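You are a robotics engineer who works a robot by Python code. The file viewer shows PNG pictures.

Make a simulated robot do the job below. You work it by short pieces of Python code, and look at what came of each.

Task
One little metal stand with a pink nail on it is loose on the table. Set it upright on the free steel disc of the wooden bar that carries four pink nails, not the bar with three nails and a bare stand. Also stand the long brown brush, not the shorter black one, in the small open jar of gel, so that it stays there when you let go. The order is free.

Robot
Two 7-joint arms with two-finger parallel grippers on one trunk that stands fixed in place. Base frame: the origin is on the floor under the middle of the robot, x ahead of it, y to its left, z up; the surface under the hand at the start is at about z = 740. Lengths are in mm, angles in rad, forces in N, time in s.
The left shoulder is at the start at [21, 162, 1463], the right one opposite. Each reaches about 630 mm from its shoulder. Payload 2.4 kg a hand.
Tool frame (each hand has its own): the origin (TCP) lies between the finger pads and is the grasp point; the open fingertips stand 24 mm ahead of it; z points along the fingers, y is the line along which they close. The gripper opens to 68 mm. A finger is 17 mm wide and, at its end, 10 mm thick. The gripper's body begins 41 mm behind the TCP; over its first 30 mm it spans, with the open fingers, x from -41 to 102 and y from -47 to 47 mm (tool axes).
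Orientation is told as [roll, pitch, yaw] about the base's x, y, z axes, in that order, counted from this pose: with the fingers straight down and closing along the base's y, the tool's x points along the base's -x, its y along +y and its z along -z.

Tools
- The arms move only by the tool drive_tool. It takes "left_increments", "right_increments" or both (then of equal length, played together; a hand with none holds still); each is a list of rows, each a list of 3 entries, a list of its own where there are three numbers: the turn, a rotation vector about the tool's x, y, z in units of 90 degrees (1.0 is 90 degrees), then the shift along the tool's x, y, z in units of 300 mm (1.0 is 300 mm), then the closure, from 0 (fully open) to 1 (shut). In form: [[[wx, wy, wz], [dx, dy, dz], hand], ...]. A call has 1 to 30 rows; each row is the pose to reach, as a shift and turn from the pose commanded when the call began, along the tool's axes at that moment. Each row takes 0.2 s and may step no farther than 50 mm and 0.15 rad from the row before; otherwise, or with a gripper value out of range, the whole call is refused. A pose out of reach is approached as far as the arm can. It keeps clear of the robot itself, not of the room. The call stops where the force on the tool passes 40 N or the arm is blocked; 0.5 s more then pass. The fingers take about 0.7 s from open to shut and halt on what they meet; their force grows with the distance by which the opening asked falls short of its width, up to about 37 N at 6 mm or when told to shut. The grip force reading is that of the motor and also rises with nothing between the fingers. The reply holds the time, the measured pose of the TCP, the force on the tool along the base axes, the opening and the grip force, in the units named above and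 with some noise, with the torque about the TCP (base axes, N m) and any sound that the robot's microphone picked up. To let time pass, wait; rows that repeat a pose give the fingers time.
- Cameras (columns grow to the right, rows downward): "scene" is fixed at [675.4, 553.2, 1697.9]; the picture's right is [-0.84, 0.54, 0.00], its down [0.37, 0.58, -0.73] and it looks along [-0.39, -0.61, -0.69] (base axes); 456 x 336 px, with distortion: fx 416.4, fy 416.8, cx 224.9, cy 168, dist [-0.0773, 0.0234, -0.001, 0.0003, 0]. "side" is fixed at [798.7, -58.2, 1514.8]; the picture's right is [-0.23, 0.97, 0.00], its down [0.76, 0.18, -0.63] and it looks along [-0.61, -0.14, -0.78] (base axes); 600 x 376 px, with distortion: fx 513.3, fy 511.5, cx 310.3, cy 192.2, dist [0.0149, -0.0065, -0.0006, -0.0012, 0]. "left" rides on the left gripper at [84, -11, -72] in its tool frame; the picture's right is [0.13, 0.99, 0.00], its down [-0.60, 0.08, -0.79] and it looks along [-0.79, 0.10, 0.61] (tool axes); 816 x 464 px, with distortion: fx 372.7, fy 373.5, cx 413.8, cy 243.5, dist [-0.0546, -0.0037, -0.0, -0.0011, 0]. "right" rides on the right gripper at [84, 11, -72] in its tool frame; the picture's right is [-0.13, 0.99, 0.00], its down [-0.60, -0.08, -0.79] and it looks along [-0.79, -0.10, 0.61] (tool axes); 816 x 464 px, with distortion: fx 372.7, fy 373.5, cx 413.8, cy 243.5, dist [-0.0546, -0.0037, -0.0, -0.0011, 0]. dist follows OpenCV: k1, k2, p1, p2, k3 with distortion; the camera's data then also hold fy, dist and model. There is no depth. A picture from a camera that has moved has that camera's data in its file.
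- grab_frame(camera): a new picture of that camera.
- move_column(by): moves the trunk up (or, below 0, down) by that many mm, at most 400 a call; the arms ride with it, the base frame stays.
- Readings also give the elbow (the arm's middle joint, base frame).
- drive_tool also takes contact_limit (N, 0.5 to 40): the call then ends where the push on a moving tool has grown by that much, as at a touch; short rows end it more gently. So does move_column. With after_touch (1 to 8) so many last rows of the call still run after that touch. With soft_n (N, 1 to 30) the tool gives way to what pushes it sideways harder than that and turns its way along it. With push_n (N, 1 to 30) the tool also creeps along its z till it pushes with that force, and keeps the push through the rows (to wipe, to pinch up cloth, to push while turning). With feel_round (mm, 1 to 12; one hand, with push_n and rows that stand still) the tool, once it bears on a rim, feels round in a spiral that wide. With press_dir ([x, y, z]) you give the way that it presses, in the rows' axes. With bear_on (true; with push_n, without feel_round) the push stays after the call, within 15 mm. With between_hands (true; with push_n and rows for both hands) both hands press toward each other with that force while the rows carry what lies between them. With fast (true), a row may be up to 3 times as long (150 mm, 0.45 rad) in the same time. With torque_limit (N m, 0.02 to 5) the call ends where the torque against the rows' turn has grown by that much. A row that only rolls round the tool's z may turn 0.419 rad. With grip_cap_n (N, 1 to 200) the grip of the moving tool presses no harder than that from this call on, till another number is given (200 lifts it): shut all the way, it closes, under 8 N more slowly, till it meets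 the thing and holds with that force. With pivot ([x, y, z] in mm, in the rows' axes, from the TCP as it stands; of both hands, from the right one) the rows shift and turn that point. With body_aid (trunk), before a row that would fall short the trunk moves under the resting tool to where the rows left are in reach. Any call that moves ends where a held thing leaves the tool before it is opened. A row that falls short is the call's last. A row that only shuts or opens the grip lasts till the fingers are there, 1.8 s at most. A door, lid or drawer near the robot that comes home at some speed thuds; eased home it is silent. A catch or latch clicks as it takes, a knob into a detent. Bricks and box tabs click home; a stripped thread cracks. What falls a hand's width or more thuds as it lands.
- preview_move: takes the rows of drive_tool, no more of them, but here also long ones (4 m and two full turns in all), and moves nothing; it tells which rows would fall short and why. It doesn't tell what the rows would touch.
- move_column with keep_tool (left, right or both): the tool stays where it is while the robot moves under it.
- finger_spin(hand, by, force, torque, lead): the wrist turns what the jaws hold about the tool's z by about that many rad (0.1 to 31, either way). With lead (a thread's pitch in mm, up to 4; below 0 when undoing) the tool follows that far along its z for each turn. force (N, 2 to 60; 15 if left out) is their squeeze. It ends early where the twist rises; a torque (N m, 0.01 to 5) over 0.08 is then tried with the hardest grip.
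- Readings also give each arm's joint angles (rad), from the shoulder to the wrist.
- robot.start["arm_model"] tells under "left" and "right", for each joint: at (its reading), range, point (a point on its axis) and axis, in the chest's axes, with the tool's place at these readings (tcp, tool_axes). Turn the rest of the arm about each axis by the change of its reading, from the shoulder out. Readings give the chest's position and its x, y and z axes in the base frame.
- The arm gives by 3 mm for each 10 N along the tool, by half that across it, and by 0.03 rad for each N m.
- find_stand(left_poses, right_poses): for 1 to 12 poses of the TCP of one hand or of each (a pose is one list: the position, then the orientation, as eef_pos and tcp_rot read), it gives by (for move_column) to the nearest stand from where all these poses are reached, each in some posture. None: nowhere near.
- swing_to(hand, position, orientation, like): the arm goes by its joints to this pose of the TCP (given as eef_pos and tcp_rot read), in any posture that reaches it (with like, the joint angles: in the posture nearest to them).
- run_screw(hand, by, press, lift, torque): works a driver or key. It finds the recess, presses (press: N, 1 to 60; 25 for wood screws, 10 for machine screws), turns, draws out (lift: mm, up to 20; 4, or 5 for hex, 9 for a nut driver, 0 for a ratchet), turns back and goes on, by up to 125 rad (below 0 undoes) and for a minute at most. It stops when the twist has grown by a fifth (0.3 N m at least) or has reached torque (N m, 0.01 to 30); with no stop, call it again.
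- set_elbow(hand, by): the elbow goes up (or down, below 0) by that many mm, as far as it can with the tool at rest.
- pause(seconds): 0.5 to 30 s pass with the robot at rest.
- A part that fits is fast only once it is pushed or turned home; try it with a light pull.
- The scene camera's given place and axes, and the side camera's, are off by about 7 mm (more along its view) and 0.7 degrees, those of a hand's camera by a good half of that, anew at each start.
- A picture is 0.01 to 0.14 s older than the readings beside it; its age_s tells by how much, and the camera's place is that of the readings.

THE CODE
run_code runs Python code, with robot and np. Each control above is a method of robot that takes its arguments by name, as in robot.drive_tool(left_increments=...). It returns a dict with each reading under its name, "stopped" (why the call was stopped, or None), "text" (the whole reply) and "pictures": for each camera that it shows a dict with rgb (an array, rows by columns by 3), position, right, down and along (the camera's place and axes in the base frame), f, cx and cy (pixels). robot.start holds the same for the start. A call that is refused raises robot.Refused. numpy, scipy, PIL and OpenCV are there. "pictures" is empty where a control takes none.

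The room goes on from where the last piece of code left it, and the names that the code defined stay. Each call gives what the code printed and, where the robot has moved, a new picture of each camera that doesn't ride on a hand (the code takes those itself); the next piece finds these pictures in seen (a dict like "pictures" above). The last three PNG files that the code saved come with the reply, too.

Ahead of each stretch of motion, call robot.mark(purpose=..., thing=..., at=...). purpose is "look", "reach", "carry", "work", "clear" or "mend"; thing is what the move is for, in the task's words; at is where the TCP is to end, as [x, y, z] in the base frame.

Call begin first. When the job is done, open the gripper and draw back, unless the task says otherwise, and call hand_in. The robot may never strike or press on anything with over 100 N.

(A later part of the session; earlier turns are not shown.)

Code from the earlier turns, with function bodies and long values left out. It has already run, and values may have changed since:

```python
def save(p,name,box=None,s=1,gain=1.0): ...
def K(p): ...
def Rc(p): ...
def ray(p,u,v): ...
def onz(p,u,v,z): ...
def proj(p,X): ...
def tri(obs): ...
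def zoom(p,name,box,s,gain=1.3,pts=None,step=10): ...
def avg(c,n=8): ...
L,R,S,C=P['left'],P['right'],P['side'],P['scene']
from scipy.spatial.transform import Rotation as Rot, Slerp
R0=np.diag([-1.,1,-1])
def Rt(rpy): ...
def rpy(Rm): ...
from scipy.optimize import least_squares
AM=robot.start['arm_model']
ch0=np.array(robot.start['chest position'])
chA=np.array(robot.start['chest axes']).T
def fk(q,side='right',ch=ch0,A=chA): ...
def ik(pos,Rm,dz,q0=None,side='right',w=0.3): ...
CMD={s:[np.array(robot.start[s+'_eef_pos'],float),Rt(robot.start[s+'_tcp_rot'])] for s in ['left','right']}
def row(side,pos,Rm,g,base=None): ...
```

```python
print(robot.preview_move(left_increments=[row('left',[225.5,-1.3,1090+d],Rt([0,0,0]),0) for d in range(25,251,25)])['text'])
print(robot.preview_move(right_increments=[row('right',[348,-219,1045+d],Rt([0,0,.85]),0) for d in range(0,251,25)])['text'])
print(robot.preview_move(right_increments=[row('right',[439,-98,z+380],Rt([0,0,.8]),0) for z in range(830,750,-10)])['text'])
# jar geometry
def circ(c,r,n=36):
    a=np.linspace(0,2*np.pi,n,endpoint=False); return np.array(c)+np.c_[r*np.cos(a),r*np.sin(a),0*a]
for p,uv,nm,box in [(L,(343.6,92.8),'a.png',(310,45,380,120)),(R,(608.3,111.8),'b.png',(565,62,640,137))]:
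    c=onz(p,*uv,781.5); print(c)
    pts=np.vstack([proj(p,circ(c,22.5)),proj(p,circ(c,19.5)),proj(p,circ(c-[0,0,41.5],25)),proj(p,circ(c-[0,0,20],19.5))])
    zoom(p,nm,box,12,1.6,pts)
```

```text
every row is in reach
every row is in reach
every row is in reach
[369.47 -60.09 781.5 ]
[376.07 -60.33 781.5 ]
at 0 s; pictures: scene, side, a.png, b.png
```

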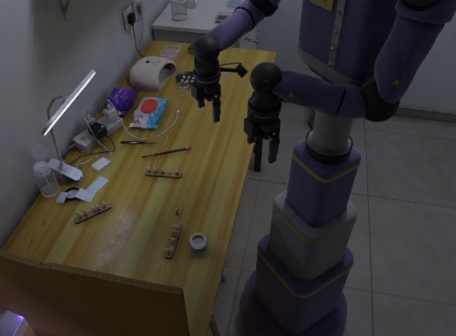

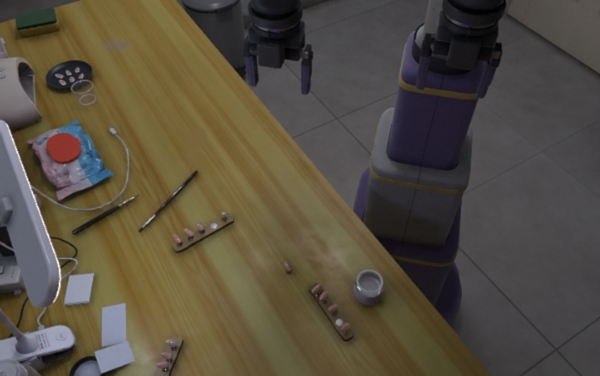

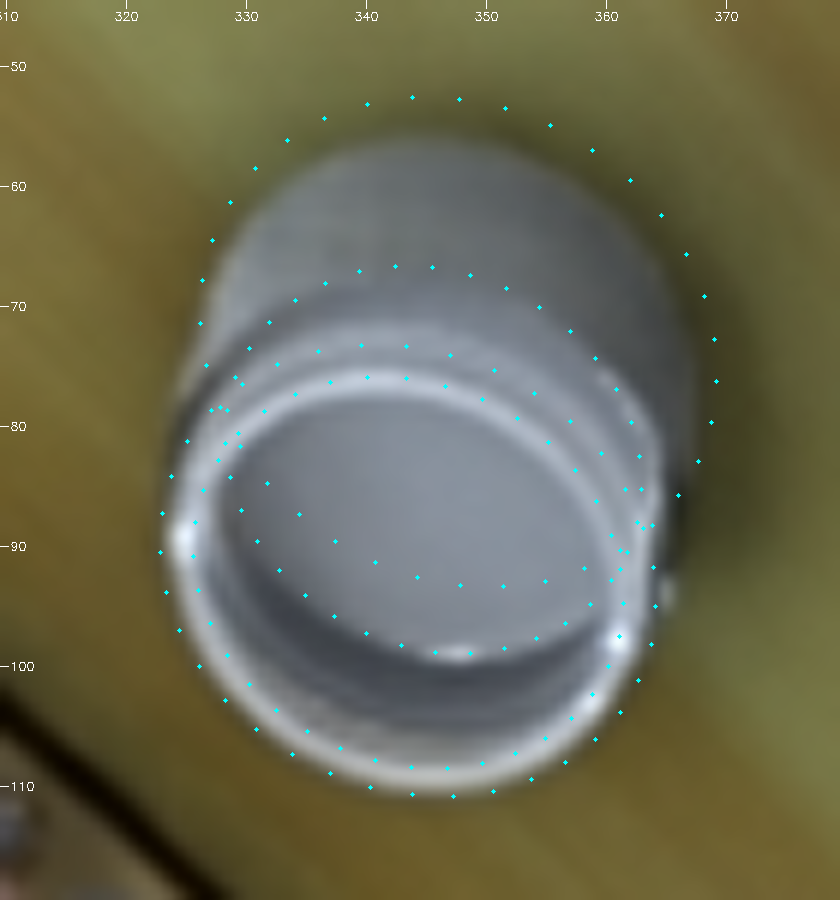

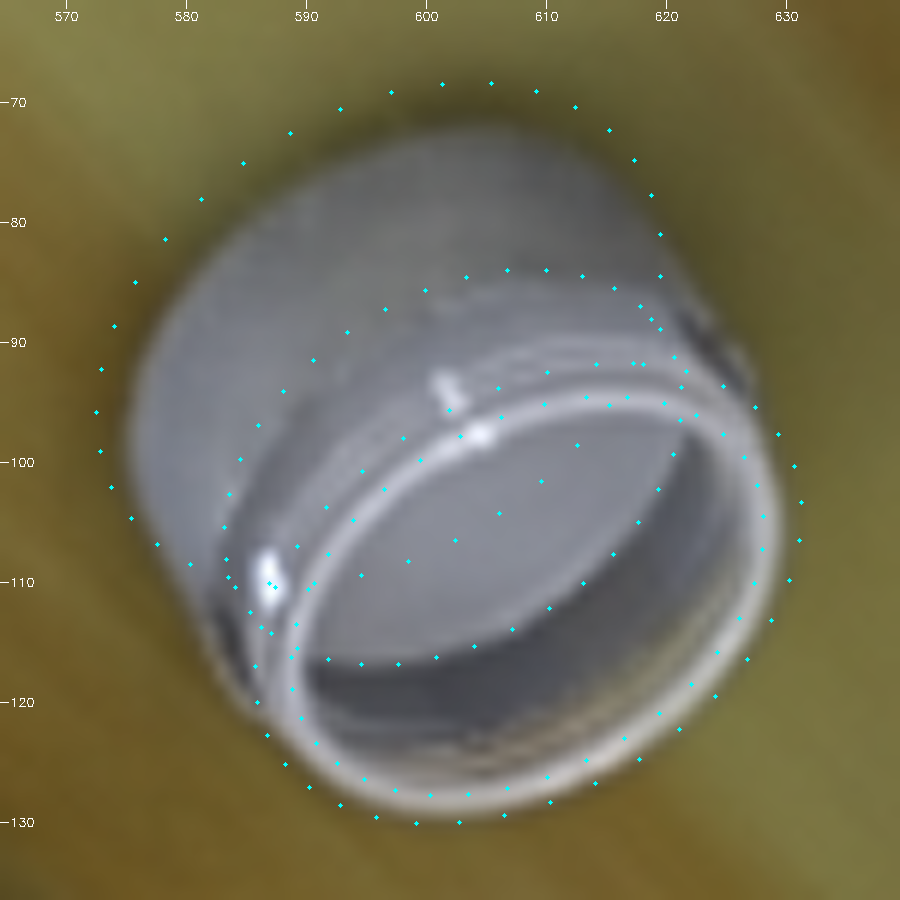

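```python
LAST={'r':robot.start}
def upd(r):
    LAST['r']=r
    for s in ['left','right']:
        if s+'_eef_pos' in r: CMD[s]=[np.array(r[s+'_eef_pos'],float),Rt(r[s+'_tcp_rot'])]
    print('t',r['time'],'stop',r['stopped'],'pos',r['right_eef_pos'],'rot',r['right_tcp_rot'],'F',r['right_force'],'open',r['right_opening'],'gf',r['right_grip_force'],'elbow',r['right_elbow'],'q',r['right_joint angles'], 'chest',r.get('chest position'),{k:r[k] for k in r if 'sound' in k})
    return r
def path(wps,g0,g1=None,vmax=35,wmax=0.11,side='right',nmin=2):
    # wps: list of (pos,R); smooth spline through them, eased
    from scipy.interpolate import PchipInterpolator
    g1=g0 if g1 is None else g1
    ps=[CMD[side][0]]+[np.array(w[0],float) for w in wps]; Rs=[CMD[side][1]]+[w[1] for w in wps]
    d=[max(np.linalg.norm(ps[i+1]-ps[i])/vmax,Rot.from_matrix(Rs[i].T@Rs[i+1]).magnitude()/wmax,1e-3) for i in range(len(wps))]
    s=np.r_[0,np.cumsum(d)]; n=max(nmin,int(np.ceil(s[-1]*1.1))+1)
    t=np.arange(1,n+1)/n; e=(0.5*t+0.5*(3*t**2-2*t**3))*s[-1]; e=np.minimum(e,s[-1])
    pp=PchipInterpolator(s,np.array(ps))(e); rr=Slerp(s,Rot.from_matrix(np.array(Rs)))(e).as_matrix()
    return [row(side,pp[i],rr[i],g0+(g1-g0)*min(1,2*t[i])) for i in range(n)]
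def go(wps,g0,g1=None,vmax=35,wmax=0.11,nmin=2,**kw):
    return upd(robot.drive_tool(right_increments=path(wps,g0,g1,vmax,wmax,nmin=nmin),**kw))
V={'L0':L,'R0':R,'S':S,'C':C}
robot.mark(purpose="reach",thing="loose metal stand with a pink nail",at=[348,-219,865])
r=go([([348,-219,1045],Rt([0,0,.85]))],0)
V['R1']=avg('right',6)
r=upd(robot.move_column(by=-180))
print(r['text'])
V['R2']=avg('right',6);V['L2']=avg('left',6)
print(robot.grab_frame(camera='right')['text'])
save(V['R1'],'a.png',None,1.5,1.3);save(V['R2'],'b.png',None,1.5,1.3);save(V['L2'],'c.png',None,1.5,1.3)
```

```text
t 3.1 stop None pos [347.9, -219.9, 1044.6] rot [-0.003, 0.0, 0.851] F [0.3, -0.4, 0.5] open 68.1 gf 0.1 elbow [137.2, -260.3, 1275.8] q [0.456, 0.49, -0.6, 1.176, 0.649, -1.372, -0.562] chest [6.3, -1.3, 1461.6] {}
t 5.9 stop None pos [346.2, -218.2, 865.2] rot [-0.001, 0.0, 0.851] F [-0.4, 0.0, -0.2] open 68.1 gf 0.0 elbow [133.2, -263.5, 1091.4] q [0.44, 0.496, -0.564, 1.232, 0.628, -1.396, -0.557] chest [11.2, -2.8, 1282.1] {}
time: 5.9
left_eef_pos: [226.6, -0.5, 910.2]
left_tcp_rot: [0.001, 0.002, -0.001]
left_force: [0.0, -0.6, -0.2]
left_ft_torque: [0.01, 0.04, -0.01]
left_opening: 68.1
left_grip_force: 0.1
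left_joint angles: [0.084, 0.007, -0.724, 1.803, 0.04, -1.838, 0.735]
left_elbow: [59.6, 143.9, 1044.4]
right_eef_pos: [346.2, -218.2, 865.2]
right_tcp_rot: [-0.001, 0.0, 0.851]
right_force: [-0.4, 0.0, -0.2]
right_ft_torque: [-0.01, -0.01, -0.01]
right_opening: 68.1
right_grip_force: 0.0
right_joint angles: [0.44, 0.496, -0.564, 1.232, 0.628, -1.396, -0.557]
right_elbow: [133.2, -263.5, 1091.4]
trunk travel left (down, up): [-495.0, 354.0]
chest position: [11.2, -2.8, 1282.1]
chest axes: [[0.9994, 0.0, -0.0342], [0.0, 1.0, 0.0013], [0.0342, -0.0013, 0.9994]]
taken
at 6 s; pictures: scene, side, a.png, b.png, c.png
```

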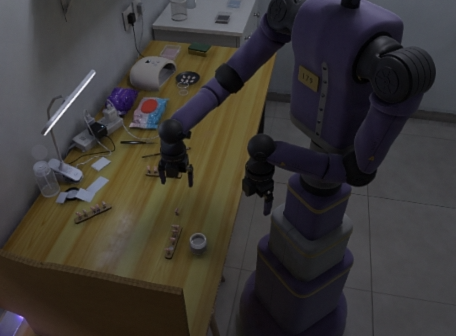

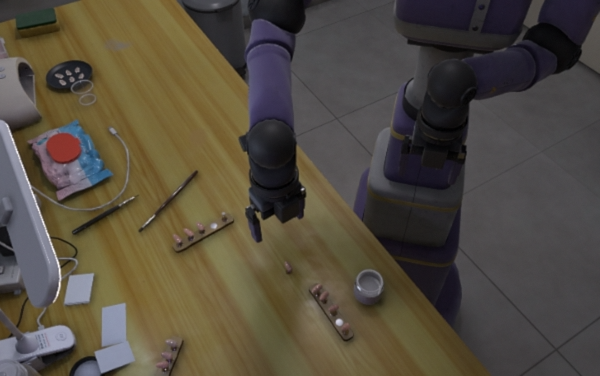

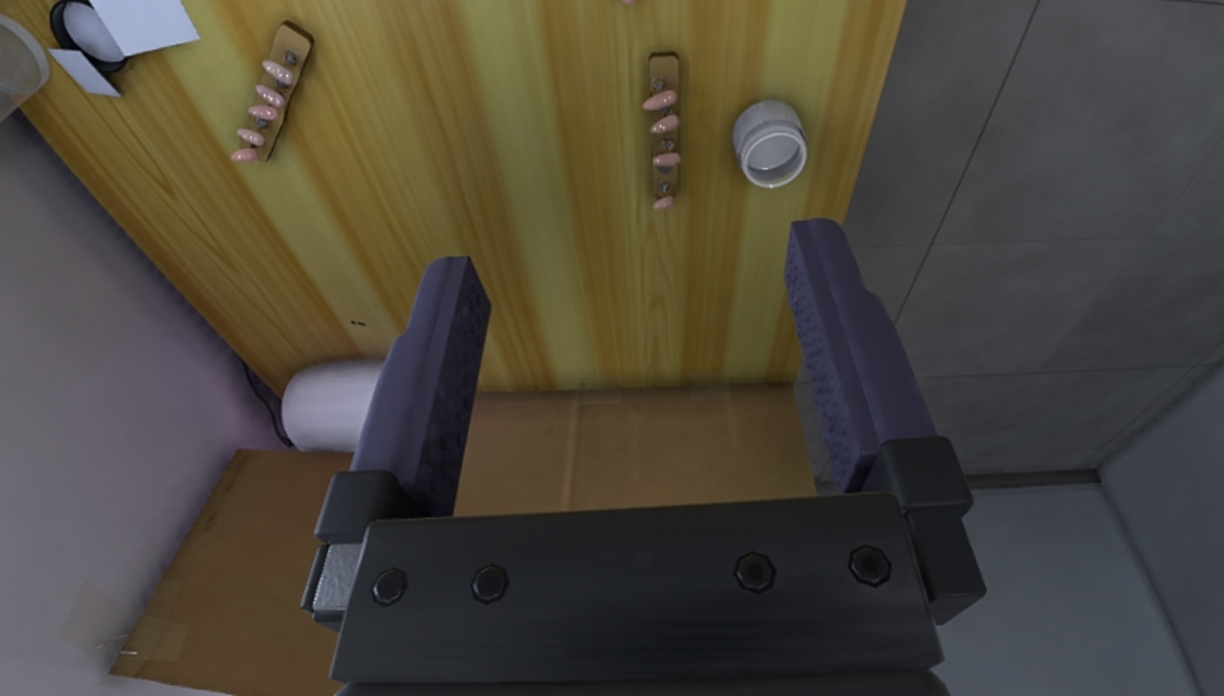

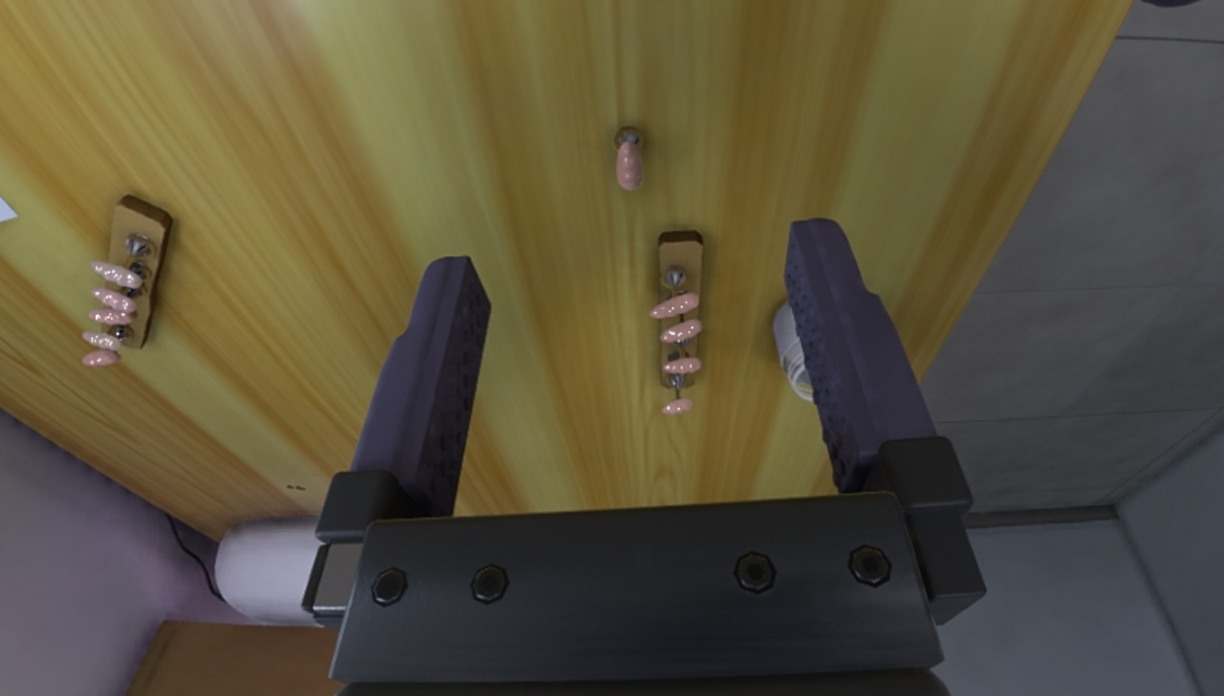

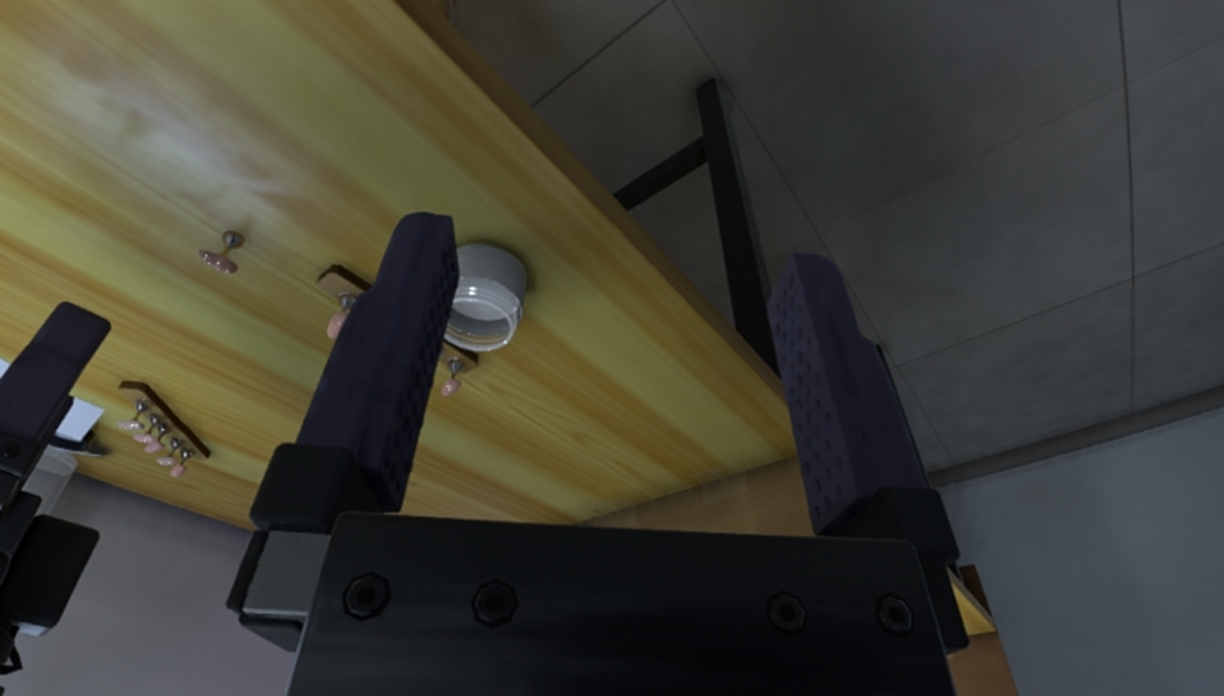

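```python
robot.mark(purpose="reach",thing="loose metal stand with a pink nail",at=[346,-218,865])
r=upd(robot.move_column(by=-200,keep_tool="both"))
print(r['text'])
V['R3']=avg('right',6);V['L3']=avg('left',6)
zoom(V['R3'],'a.png',(380,70,500,290),6,1.5)
zoom(V['L3'],'b.png',(120,140,260,240),9,1.5)
zoom(V['R1'],'c.png',(400,0,550,150),7,1.5)
```

```text
t 6.9 stop None pos [345.9, -218.4, 865.5] rot [-0.001, 0.0, 0.851] F [0.0, -0.6, -0.4] open 68.1 gf 0.0 elbow [131.0, -269.9, 1077.1] q [0.435, 0.525, -0.545, 1.326, 0.641, -1.466, -0.529] chest [13.4, -1.9, 1264.6] {}
time: 6.9
left_eef_pos: [226.5, -2.4, 909.6]
left_tcp_rot: [0.001, 0.002, -0.001]
left_force: [-0.5, -1.0, 0.6]
left_ft_torque: [0.03, 0.0, 0.0]
left_opening: 68.1
left_grip_force: 0.0
left_joint angles: [0.094, -0.002, -0.726, 1.871, 0.038, -1.916, 0.738]
left_elbow: [61.3, 143.7, 1027.0]
left hand out of reach, approached as far as the arm can: row 1
right_eef_pos: [345.9, -218.4, 865.5]
right_tcp_rot: [-0.001, 0.0, 0.851]
right_force: [0.0, -0.6, -0.4]
right_ft_torque: [0.02, 0.0, -0.01]
right_opening: 68.1
right_grip_force: 0.0
right_joint angles: [0.435, 0.525, -0.545, 1.326, 0.641, -1.466, -0.529]
right_elbow: [131.0, -269.9, 1077.1]
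trunk travel left (down, up): [-478.0, 372.0]
chest position: [13.4, -1.9, 1264.6]
chest axes: [[0.9992, 0.0001, -0.0391], [0.0, 1.0, 0.0013], [0.0391, -0.0013, 0.9992]]
at 7 s; pictures: scene, side, a.png, b.png, c.png
```

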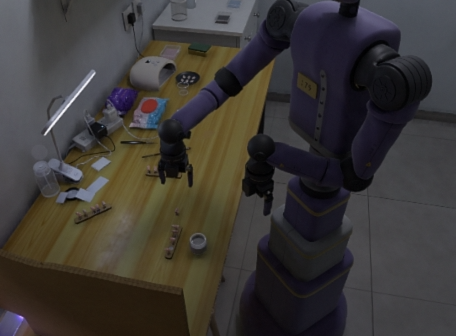

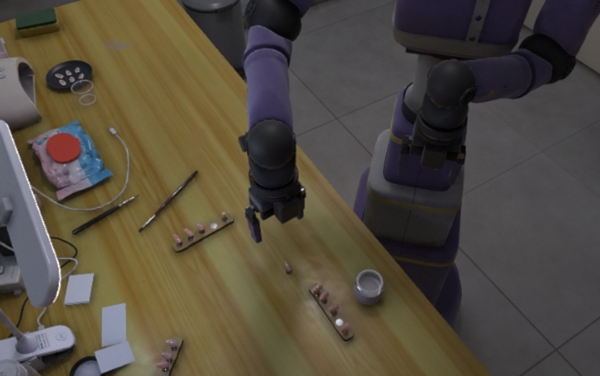

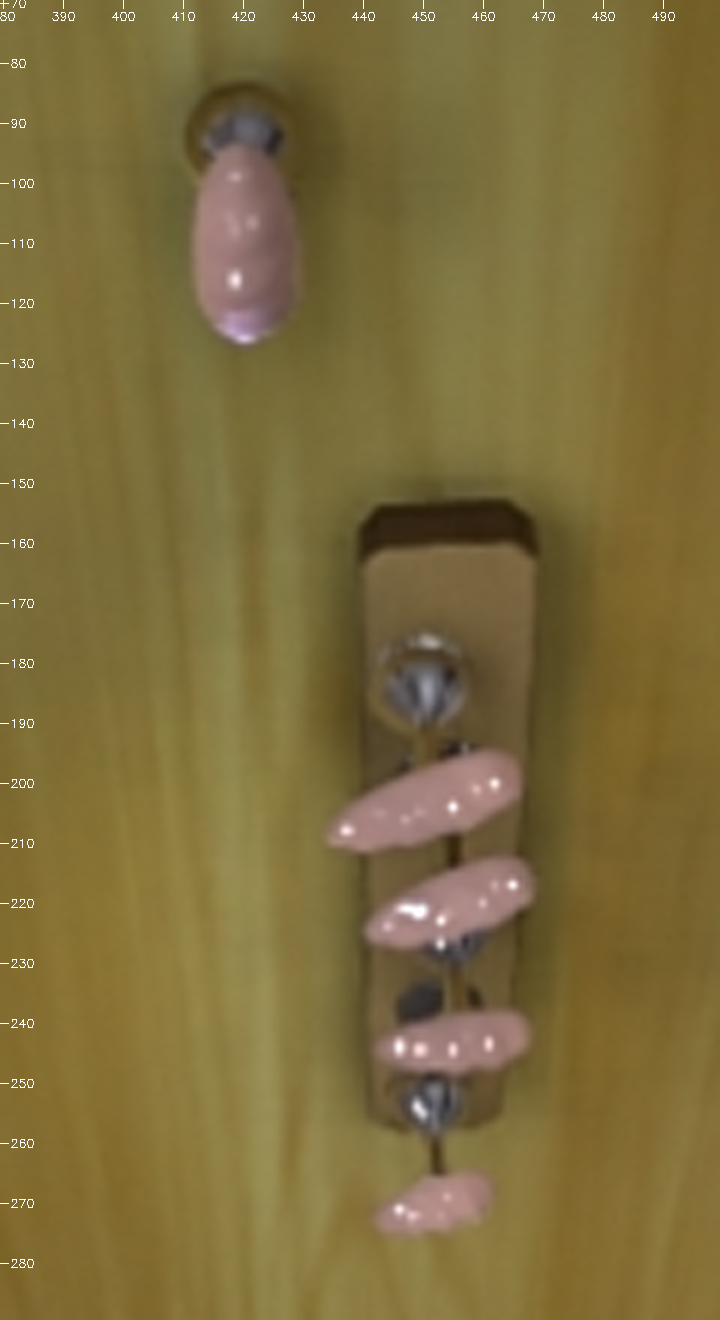

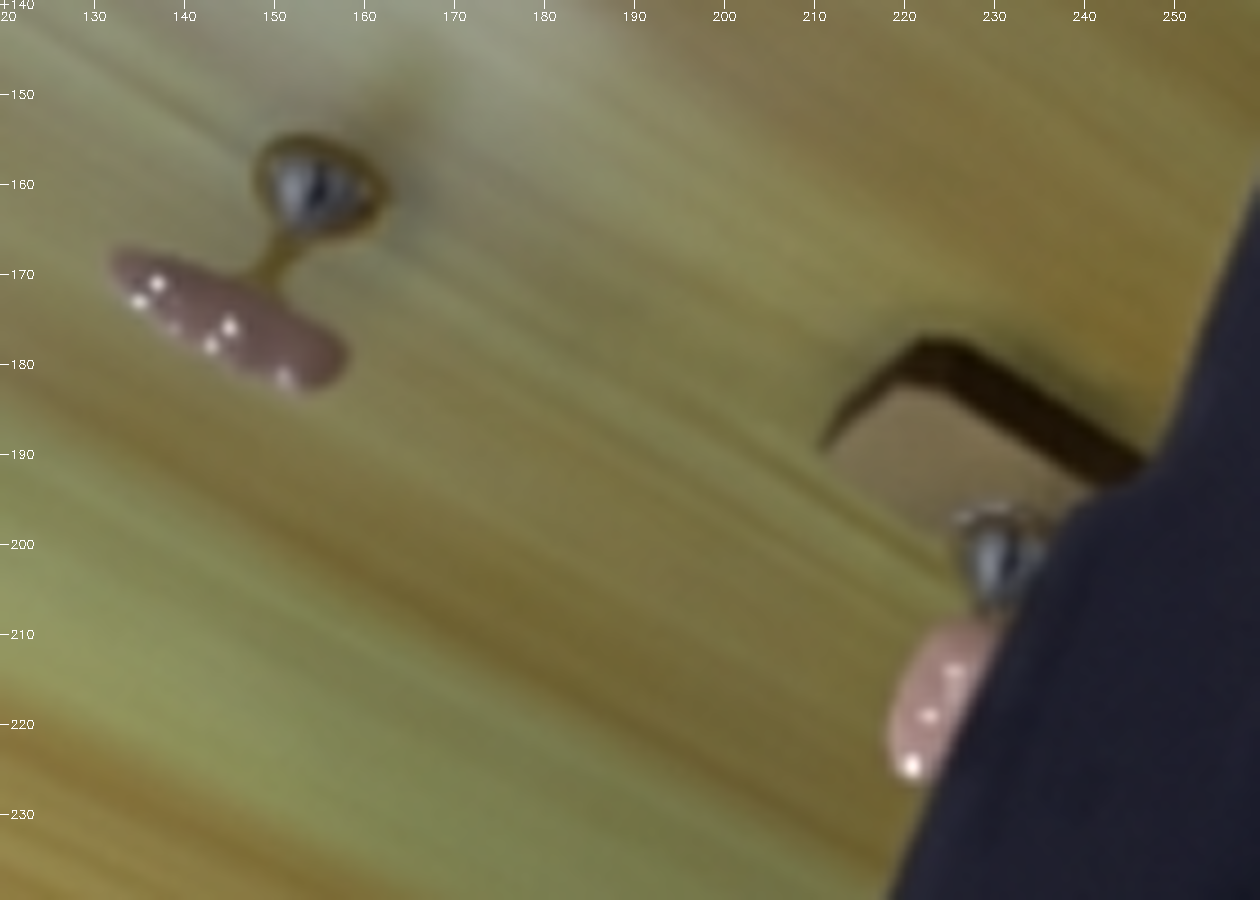

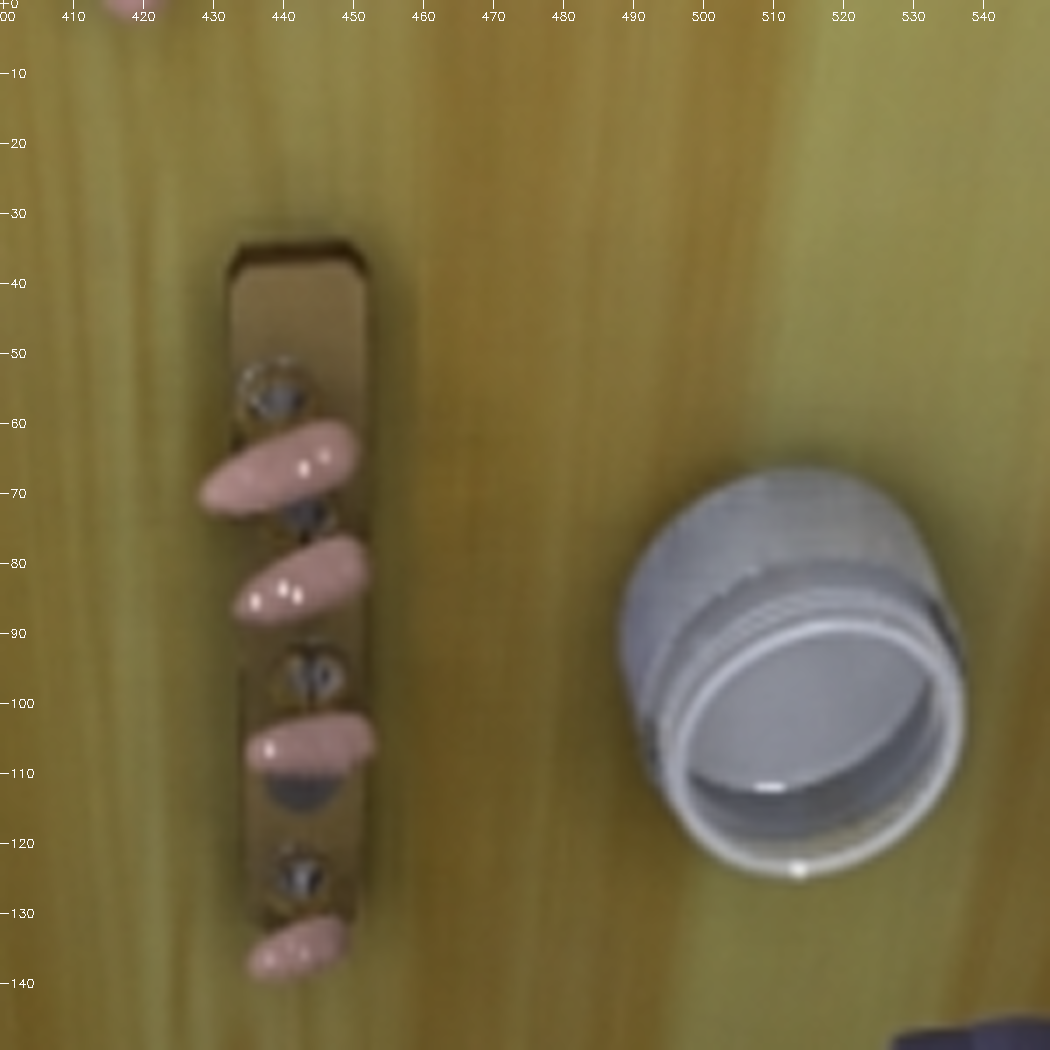

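```python
from scipy import ndimage as ndi
def pinkmask(p):
    a=p['rgb'].astype(float); return a
def blob(p,u,v,rad=22,dbg=False):
    a=p['rgb'].astype(float); u0,v0=int(round(u)),int(round(v))
    x0,y0=max(0,u0-rad),max(0,v0-rad)
    w=a[y0:v0+rad+1,x0:u0+rad+1]
    f=(w[...,0]+w[...,2]-2*w[...,1])/(w.sum(-1)+20)
    fg=np.median(f[v0-y0-1:v0-y0+2,u0-x0-1:u0-x0+2]); bg=np.median(f)
    m=f>(0.6*fg+0.4*bg); m=ndi.binary_fill_holes(m); m=ndi.binary_opening(m)
    lab,n=ndi.label(m); k=lab[v0-y0,u0-x0]; yy,xx=np.nonzero(lab==k)
    return xx.mean()+x0,yy.mean()+y0,len(xx)
for k,u,v in [('L0',219.3,62.5),('R0',471.5,107),('R3',420.3,110.5),('L3',145.5,175),('R1',439.5,66.3),('R1',442.6,82.3),('R1',443.8,105.7),('R1',442.2,135),('R3',450.7,202.7),('R3',454.8,219.7),('R3',455,243),('R3',451.7,270),('L0',274.7,99.5),('L0',288.4,108),('L0',305.7,122.2),('L0',327,142.6)]:
    print(k,u,v,np.array(blob(V[k],u,v)))
zoom(V['R3'],'a.png',(200,130,660,360),3,2.2,step=20)
zoom(V['R1'],'b.png',(140,0,230,120),8,1.5)
zoom(V['R3'],'c.png',(40,120,130,255),8,1.5)
```

```text
L0 219.3 62.5 [218.92  62.4  116.  ]
R0 471.5 107 [471.71 106.43 109.  ]
R3 420.3 110.5 [420.28 108.25 525.  ]
L3 145.5 175 [144.82 175.23 181.  ]
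R1 439.5 66.3 [441.69  73.83 408.  ]
R1 442.6 82.3 [441.57  74.03 413.  ]
R1 443.8 105.7 [443.79 107.08 180.  ]
R1 442.2 135 [442.44 134.75 102.  ]
R3 450.7 202.7 [451.54 203.13 337.  ]
R3 454.8 219.7 [455.02 220.7  285.  ]
R3 455 243 [454.28 244.91 310.  ]
R3 451.7 270 [452.49 270.24 140.  ]
L0 274.7 99.5 [275.88  96.96 147.  ]
L0 288.4 108 [288.84 105.66 122.  ]
L0 305.7 122.2 [306.62 120.11 120.  ]
L0 327 142.6 [327.66 139.55 108.  ]
at 7 s; pictures: a.png, b.png, c.png
```

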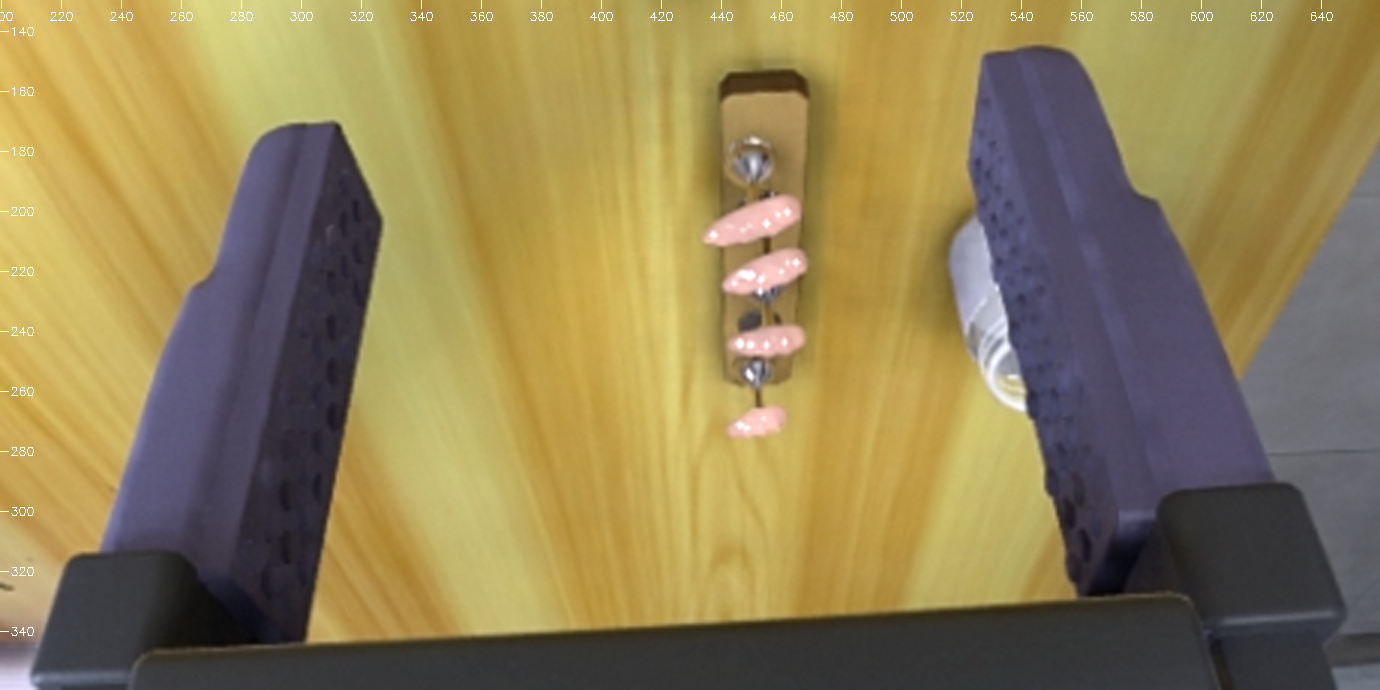

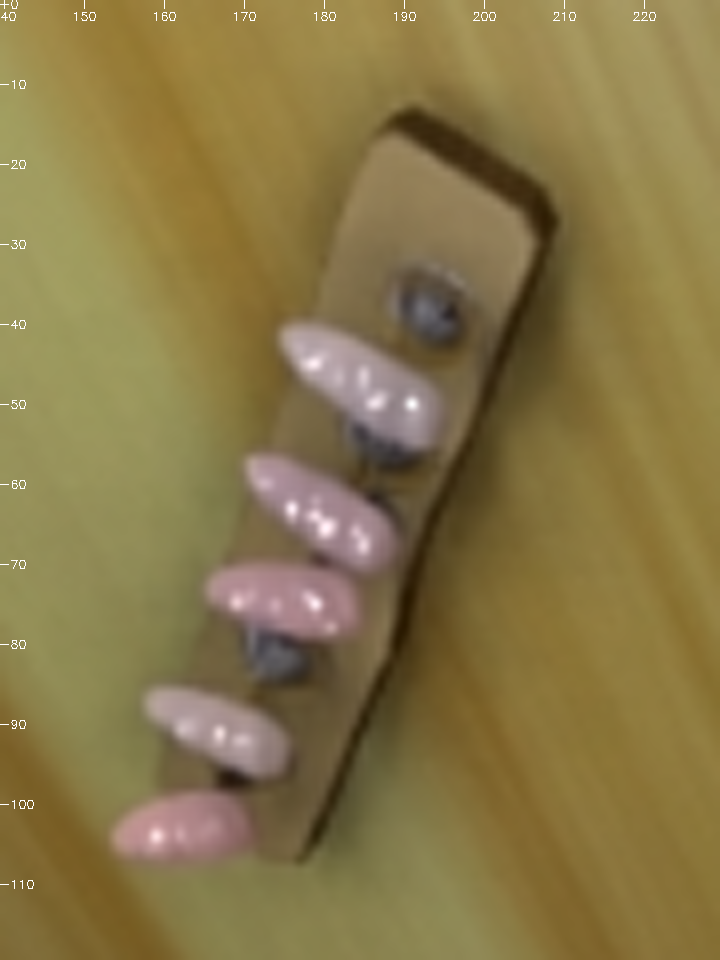

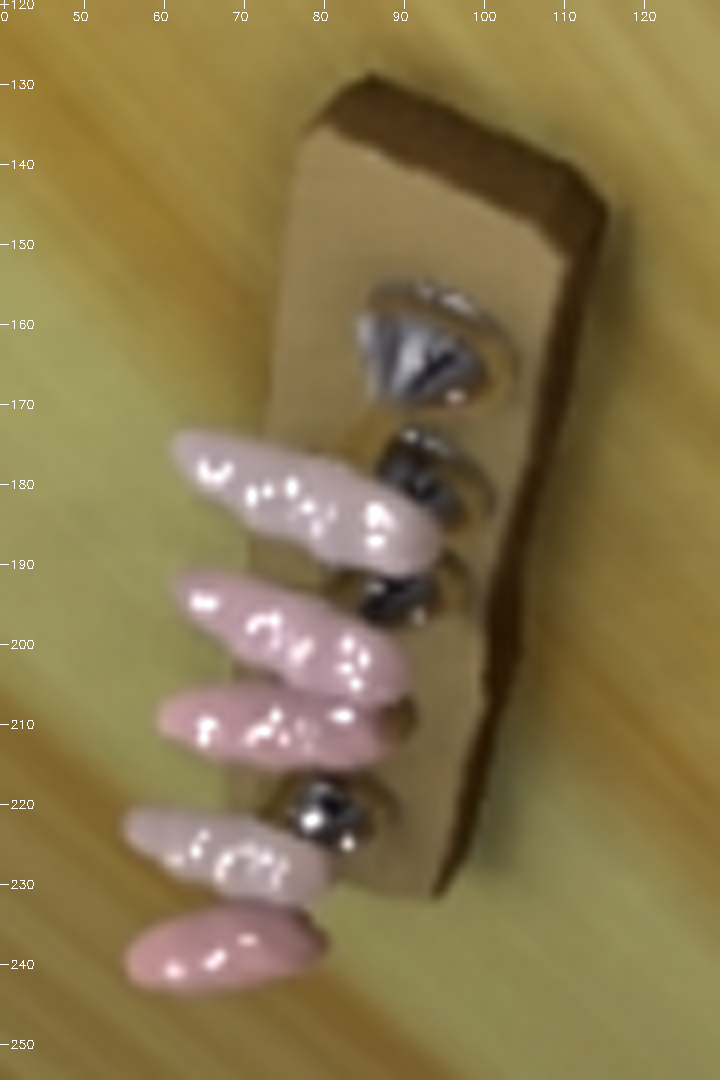

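```python
OBS={
'disc':{'L0':(319,123.4),'S':(338.8,322),'C':(170.7,248.2),'R1':(442.6,111.2),'R3':(452.8,236.6)},
'disc2':{'R0':(315,69),'S':(213.4,225.4),'C':(169.3,173.3)},
'base':{'L0':(224.7,54.6),'R0':(470.5,97),'R3':(419.3,92.2),'L3':(155.1,160.0)},
'nail':{'L0':(219.2,62.4),'R0':(471.5,106.9),'S':(287.8,266),'C':(176.3,209.8),'R3':(420.3,110.5),'L3':(145.3,175.2)},
'jar':{'L0':(343.6,92.8),'R0':(608.5,111.5),'S':(369.3,280.3),'C':(197.6,238.6),'R1':(515.6,106.2)},
'brushtip':{'R0':(220.5,117),'S':(138.6,231.2),'C':(141.4,156.8)},
'brushend':{'S':(197,170.3),'C':(190.3,147.5)},
'n1':{'L0':(274.7,99.5),'R0':(524.3,132.3),'S':(316.3,288),'C':(175,226),'R1':(439.8,66.3),'R3':(451,202.7)},
'n2':{'L0':(288.4,108),'R0':(535.7,138.8),'S':(323.4,295.2),'C':(174.3,231),'R1':(442.8,82.3),'R3':(455,219.7)},
'n3':{'L0':(305.7,122.2),'S':(333,307.7),'C':(172,238.7),'R1':(443.8,105.7),'R3':(455,243)},
'n5':{'L0':(327,142.6),'S':(345.3,326.3),'C':(167,249),'R1':(442.2,135),'R3':(451.9,270)},
'baretop':{'R0':(321,58.3),'S':(223,213),'C':(176.2,170.3)},
'm1':{'R1':(185,47.7),'R3':(78.5,182.3),'C':(103.2,202.8)},
'm2':{'R1':(180,63.6),'R3':(77,199.3),'C':(96.8,205.8)},
'm3':{'R1':(175,74.6),'R3':(74.5,210.3),'C':(92.3,207.7)},
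'm4':{'R1':(167,91),'R3':(68.3,226.5),'C':(84.3,211)},
'm5':{'R1':(162.3,103),'R3':(67.7,238.2),'C':(78,213.3)},
'barend':{'R1':(442.1,36.9),'R3':(454.4,160.2),'L3':(215,186),'R0':(512.5,110),'L0':(268,76.7)},
}
FING=[((8.3,-34,24),(312,170.3)),((-8.3,-34,24),(327.5,203)),((8.3,34,24),(527.5,147.5)),((-8.3,34,24),(521.7,183))]
p3=V['R3']; T3=(CMD['right'][0].copy(),CMD['right'][1].copy())
camT=T3[1].T@(p3['position']-T3[0]); camR=T3[1].T@Rc(p3); print(camT,camR.T)
def apply(p,e):
    q=dict(p); Rm=Rc(p); Rn=Rm@Rot.from_rotvec(e[3:]).as_matrix()
    q['position']=np.array(p['position'])+Rm@e[:3]; q['right'],q['down'],q['along']=Rn.T; return q
toolcam=dict(p3); toolcam['position']=camT; toolcam['right'],toolcam['down'],toolcam['along']=camR.T
def bundle(usef=True):
    global E,EV,X
    names=list(OBS); views=sorted({v for o in OBS.values() for v in o}); hv=[v for v in views if v[0] in 'LR']
    X0=[tri([(V[v],*uv) for v,uv in OBS[n].items()])[0] for n in names]
    def unpack(x):
        E=dict(zip('LRSC',x[:24].reshape(4,6))); EV=dict(zip(hv,x[24:24+6*len(hv)].reshape(-1,6))); X=dict(zip(names,x[24+6*len(hv):].reshape(-1,3))); return E,EV,X
    def f(x):
        E,EV,X=unpack(x); res=[]
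        for v in views:
            c=apply(V[v],E[v[0]]+EV.get(v,0)); ns=[n for n in names if v in OBS[n]]
            res+=list(((np.atleast_2d(proj(c,[X[n] for n in ns]))-[OBS[n][v] for n in ns])/0.5).ravel())
        if usef: res+=list(((proj(apply(toolcam,E['R']),[a for a,b in FING])-[b for a,b in FING])/2.).ravel())
        for k in 'LR': res+=list(E[k]/np.r_[[2.5]*3,[.006]*3])
        for k in 'SC': res+=list(E[k]/np.r_[5,5,8,[.01]*3])
        for v in hv: res+=list(EV[v]/np.r_[[.4]*3,[.001]*3])
        return np.array(res)
    s=least_squares(f,np.r_[np.zeros(24+6*len(hv)),np.ravel(X0)],loss='soft_l1',x_scale='jac')
    E,EV,X=unpack(s.x); print('rms',np.sqrt(np.mean(s.fun**2)))
    for k in E: print(k,E[k][:3],np.degrees(E[k][3:]))
    for k in EV: print(k,EV[k][:3],np.degrees(EV[k][3:]))
    for n in X: print(n,X[n])
    print('fing',proj(apply(toolcam,E['R']),[a for a,b in FING])-[b for a,b in FING])
def cam(v): return apply(V[v],E[v[0]]+EV.get(v,0))
bundle(False);bundle(True)
```

```text
[ 82.71   9.47 -70.71] [[-0.13  0.99  0.  ]
 [-0.6  -0.08 -0.79]
 [-0.79 -0.1   0.61]]
rms 0.4709932893251669
L [-0.97 -0.27  1.77] [-0.65  0.04 -0.3 ]
R [-3.31  0.16 -2.66] [-0.33  0.22  0.14]
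S [ 0.11 -1.69 -0.78] [ 0.29 -0.01  0.07]
C [-2.49  1.29  3.81] [-0.52 -0.03  0.51]
L0 [-0.05  0.25  0.07] [-0.04  0.   -0.02]
L3 [ 0.03 -0.26 -0.04] [0.03 0.   0.01]
R0 [-0.02 -0.23  0.  ] [ 0.03 -0.   -0.01]
R1 [0.33 0.19 0.14] [-0.03  0.11 -0.  ]
R3 [-0.43  0.03 -0.2 ] [-0.01 -0.06  0.02]
disc [443.35 -96.38 750.13]
disc2 [ 311.12 -356.03  751.49]
base [ 368.99 -199.62  742.88]
nail [ 368.69 -199.71  761.55]
jar [376.32 -60.9  782.91]
brushtip [ 352.01 -484.35  747.45]
brushend [ 188.76 -435.52  747.41]
n1 [ 402.46 -142.31  769.65]
n2 [ 412.42 -128.21  769.56]
n3 [ 430.34 -109.07  769.58]
n5 [457.35 -84.53 770.04]
baretop [ 293.   -340.95  769.72]
m1 [ 542.36 -335.51  770.6 ]
m2 [ 561.9  -334.69  770.61]
m3 [ 576.68 -335.13  770.63]
m4 [ 600.67 -336.95  771.15]
m5 [ 619.28 -336.71  770.75]
barend [ 386.94 -152.97  749.29]
fing [[ 9.42 -9.7 ]
 [ 8.41 -7.41]
 [ 2.81 -8.72]
 [ 3.25 -5.4 ]]
rms 0.5119672190773092
L [-0.82 -2.23  3.85] [-0.43  0.12 -0.22]
R [-0.97 -2.7  -0.01] [-0.24  0.09  0.07]
S [-0.15 -1.08  3.08] [0.22 0.1  0.13]
C [-2.14  1.92  5.11] [-0.62  0.03  0.52]
L0 [-0.05  0.28  0.1 ] [-0.05  0.   -0.03]
L3 [ 0.03 -0.37 -0.05] [0.04 0.   0.02]
R0 [-0.07 -0.39 -0.05] [ 0.06 -0.01 -0.02]
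R1 [0.33 0.27 0.19] [-0.05  0.13 -0.01]
R3 [-0.6   0.11 -0.22] [-0.01 -0.08  0.03]
disc [442.26 -95.55 746.2 ]
disc2 [ 310.16 -354.45  748.29]
base [ 367.84 -198.59  739.36]
nail [ 367.54 -198.65  758.03]
jar [375.33 -60.12 779.11]
brushtip [ 350.89 -482.57  744.32]
brushend [ 187.71 -433.7   743.92]
n1 [ 401.33 -141.38  765.91]
n2 [ 411.3  -127.31  765.77]
n3 [ 429.22 -108.2   765.72]
n5 [456.24 -83.7  766.09]
baretop [ 292.11 -339.34  766.56]
m1 [ 541.25 -334.46  767.05]
m2 [ 560.8  -333.67  767.07]
m3 [ 575.58 -334.13  767.1 ]
m4 [ 599.57 -335.97  767.64]
m5 [ 618.19 -335.75  767.23]
barend [ 385.81 -152.08  745.65]
fing [[ 1.25 -2.06]
 [ 1.33  0.23]
 [-0.94 -1.13]
 [-0.21  2.35]]
at 7 s; pictures: none, as the robot has not moved
```

```python
c=cam('R3');A=onz(c,420,93.5,758);B=onz(c,420.3,127,758);print(A,B,np.linalg.norm(A-B),np.arctan2(*(B-A)[[1,0]]))
print('nail w',np.linalg.norm(onz(c,411.4,113,758)-onz(c,429.2,113,758)),'base w',np.linalg.norm(onz(c,410.3,92,739)-onz(c,428.4,92,739)))
print(tri([(c,420,93.5),(cam('L3'),131.8,168.3),(cam('L0'),210.3,56)]),tri([(c,420.3,127),(cam('L3'),157.8,180.5),(cam('L0'),227,68)]))
c=cam('R1');A=onz(c,442.1,37,746);B=onz(c,442.9,133,746);print(A,B,np.arctan2(*(B-A)[[1,0]]))
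print('table corner',onz(cam('L0'),524,198,739),onz(cam('L0'),346,278,739))
rr=path([([367.6,-198.6,805],Rt([0,0,.82]))],0,0.6,nmin=14)
ll=path([([285,130,985],Rt([0,-.5,-1.0]))],0,side='left',nmin=14)
print(len(rr),len(ll))
print(robot.preview_move(left_increments=ll,right_increments=rr)['text'])
```

```text
[ 360.24 -205.35  758.  ] [ 375.27 -191.62  758.  ] 20.351815478759974 0.7404110889806267
nail w 9.57106134396807 base w 10.275950592370323
(array([ 359.95, -205.77,  759.12]), [0.2, 0.2, 0.2]) (array([ 374.35, -191.73,  756.98]), [1.3, 0.6, 0.8])
[ 385.69 -152.13  746.  ] [463.71 -73.9  746.  ] 0.786751000308481
table corner [545.44 218.76 739.  ] [826.92 -65.96 739.  ]
14 14
every row is in reach
at 7 s; pictures: scene, side
```

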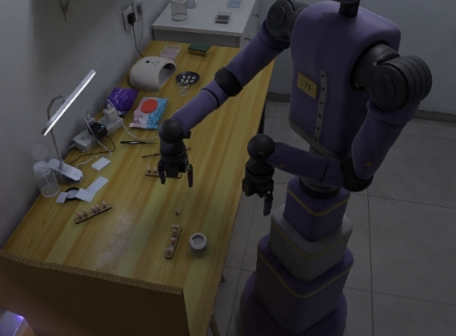

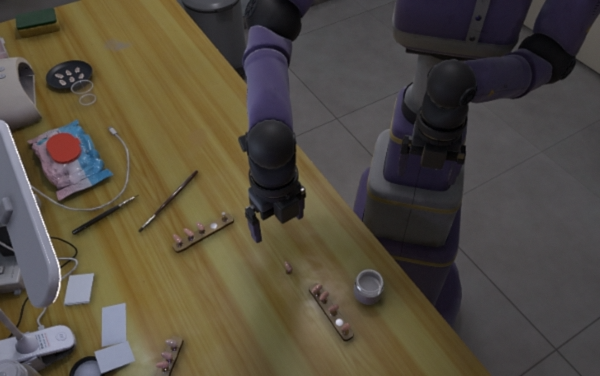

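```python
robot.mark(purpose="reach",thing="loose metal stand with a pink nail",at=[367.6,-198.6,812])
rr=path([([367.6,-198.6,812],Rt([0,0,.76]))],0,0.6,nmin=14)
r=upd(robot.drive_tool(left_increments=ll,right_increments=rr))
V['L4']=avg('left',6);V['R4']=avg('right',6)
print(r['left_eef_pos'],r['left_tcp_rot'],r['left_joint angles'],r['left_elbow'])
if r['stopped'] is None and np.linalg.norm(np.array(r['left_eef_pos'])-[285,130,985])<10:
    r=upd(robot.move_column(by=-175,keep_tool="right")); print(r['text'])
V['L5']=avg('left',6);V['R5']=avg('right',6)
save(V['L4'],'a.png',None,1.5,1.3);save(V['L5'],'b.png',None,1.5,1.3);save(V['R5'],'c.png',None,1.5,1.3)
```

```text
t 10.9 stop None pos [368.8, -197.9, 813.5] rot [0.002, 0.003, 0.761] F [-0.2, -1.0, -0.5] open 26.8 gf 0.1 elbow [166.4, -223.2, 1075.4] q [0.578, 0.314, -0.586, 0.826, 0.569, -1.218, -0.571] chest [14.4, 0.5, 1265.2] {}
[283.5, 132.1, 984.9] [0.004, -0.504, -1.0] [0.04, 0.745, -0.298, 2.239, 0.908, -1.396, -0.323] [54.3, 319.6, 1084.9]
t 14.0 stop None pos [368.3, -198.0, 813.9] rot [0.002, 0.003, 0.761] F [0.0, 0.0, 0.4] open 26.8 gf 0.0 elbow [170.5, -283.6, 918.6] q [0.62, 0.574, -0.429, 1.745, 0.749, -1.944, -0.269] chest [33.0, 0.1, 1089.1] {}
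time: 14.0
left_eef_pos: [283.0, 131.5, 811.0]
left_tcp_rot: [0.003, -0.503, -1.0]
left_force: [-0.2, -0.8, 0.0]
left_ft_torque: [-0.02, -0.02, 0.02]
left_opening: 68.1
left_grip_force: 0.0
left_joint angles: [0.168, 0.988, -0.492, 2.325, 0.934, -1.196, -0.134]
left_elbow: [77.9, 355.0, 945.5]
right_eef_pos: [368.3, -198.0, 813.9]
right_tcp_rot: [0.002, 0.003, 0.761]
right_force: [0.0, 0.0, 0.4]
right_ft_torque: [0.0, -0.02, -0.03]
right_opening: 26.8
right_grip_force: 0.0
right_joint angles: [0.62, 0.574, -0.429, 1.745, 0.749, -1.944, -0.269]
right_elbow: [170.5, -283.6, 918.6]
trunk travel left (down, up): [-303.0, 547.0]
chest position: [33.0, 0.1, 1089.1]
chest axes: [[0.9931, 0.0, -0.117], [0.0, 1.0, -0.0002], [0.117, 0.0002, 0.9931]]
at 14 s; pictures: scene, side, a.png, b.png, c.png
```

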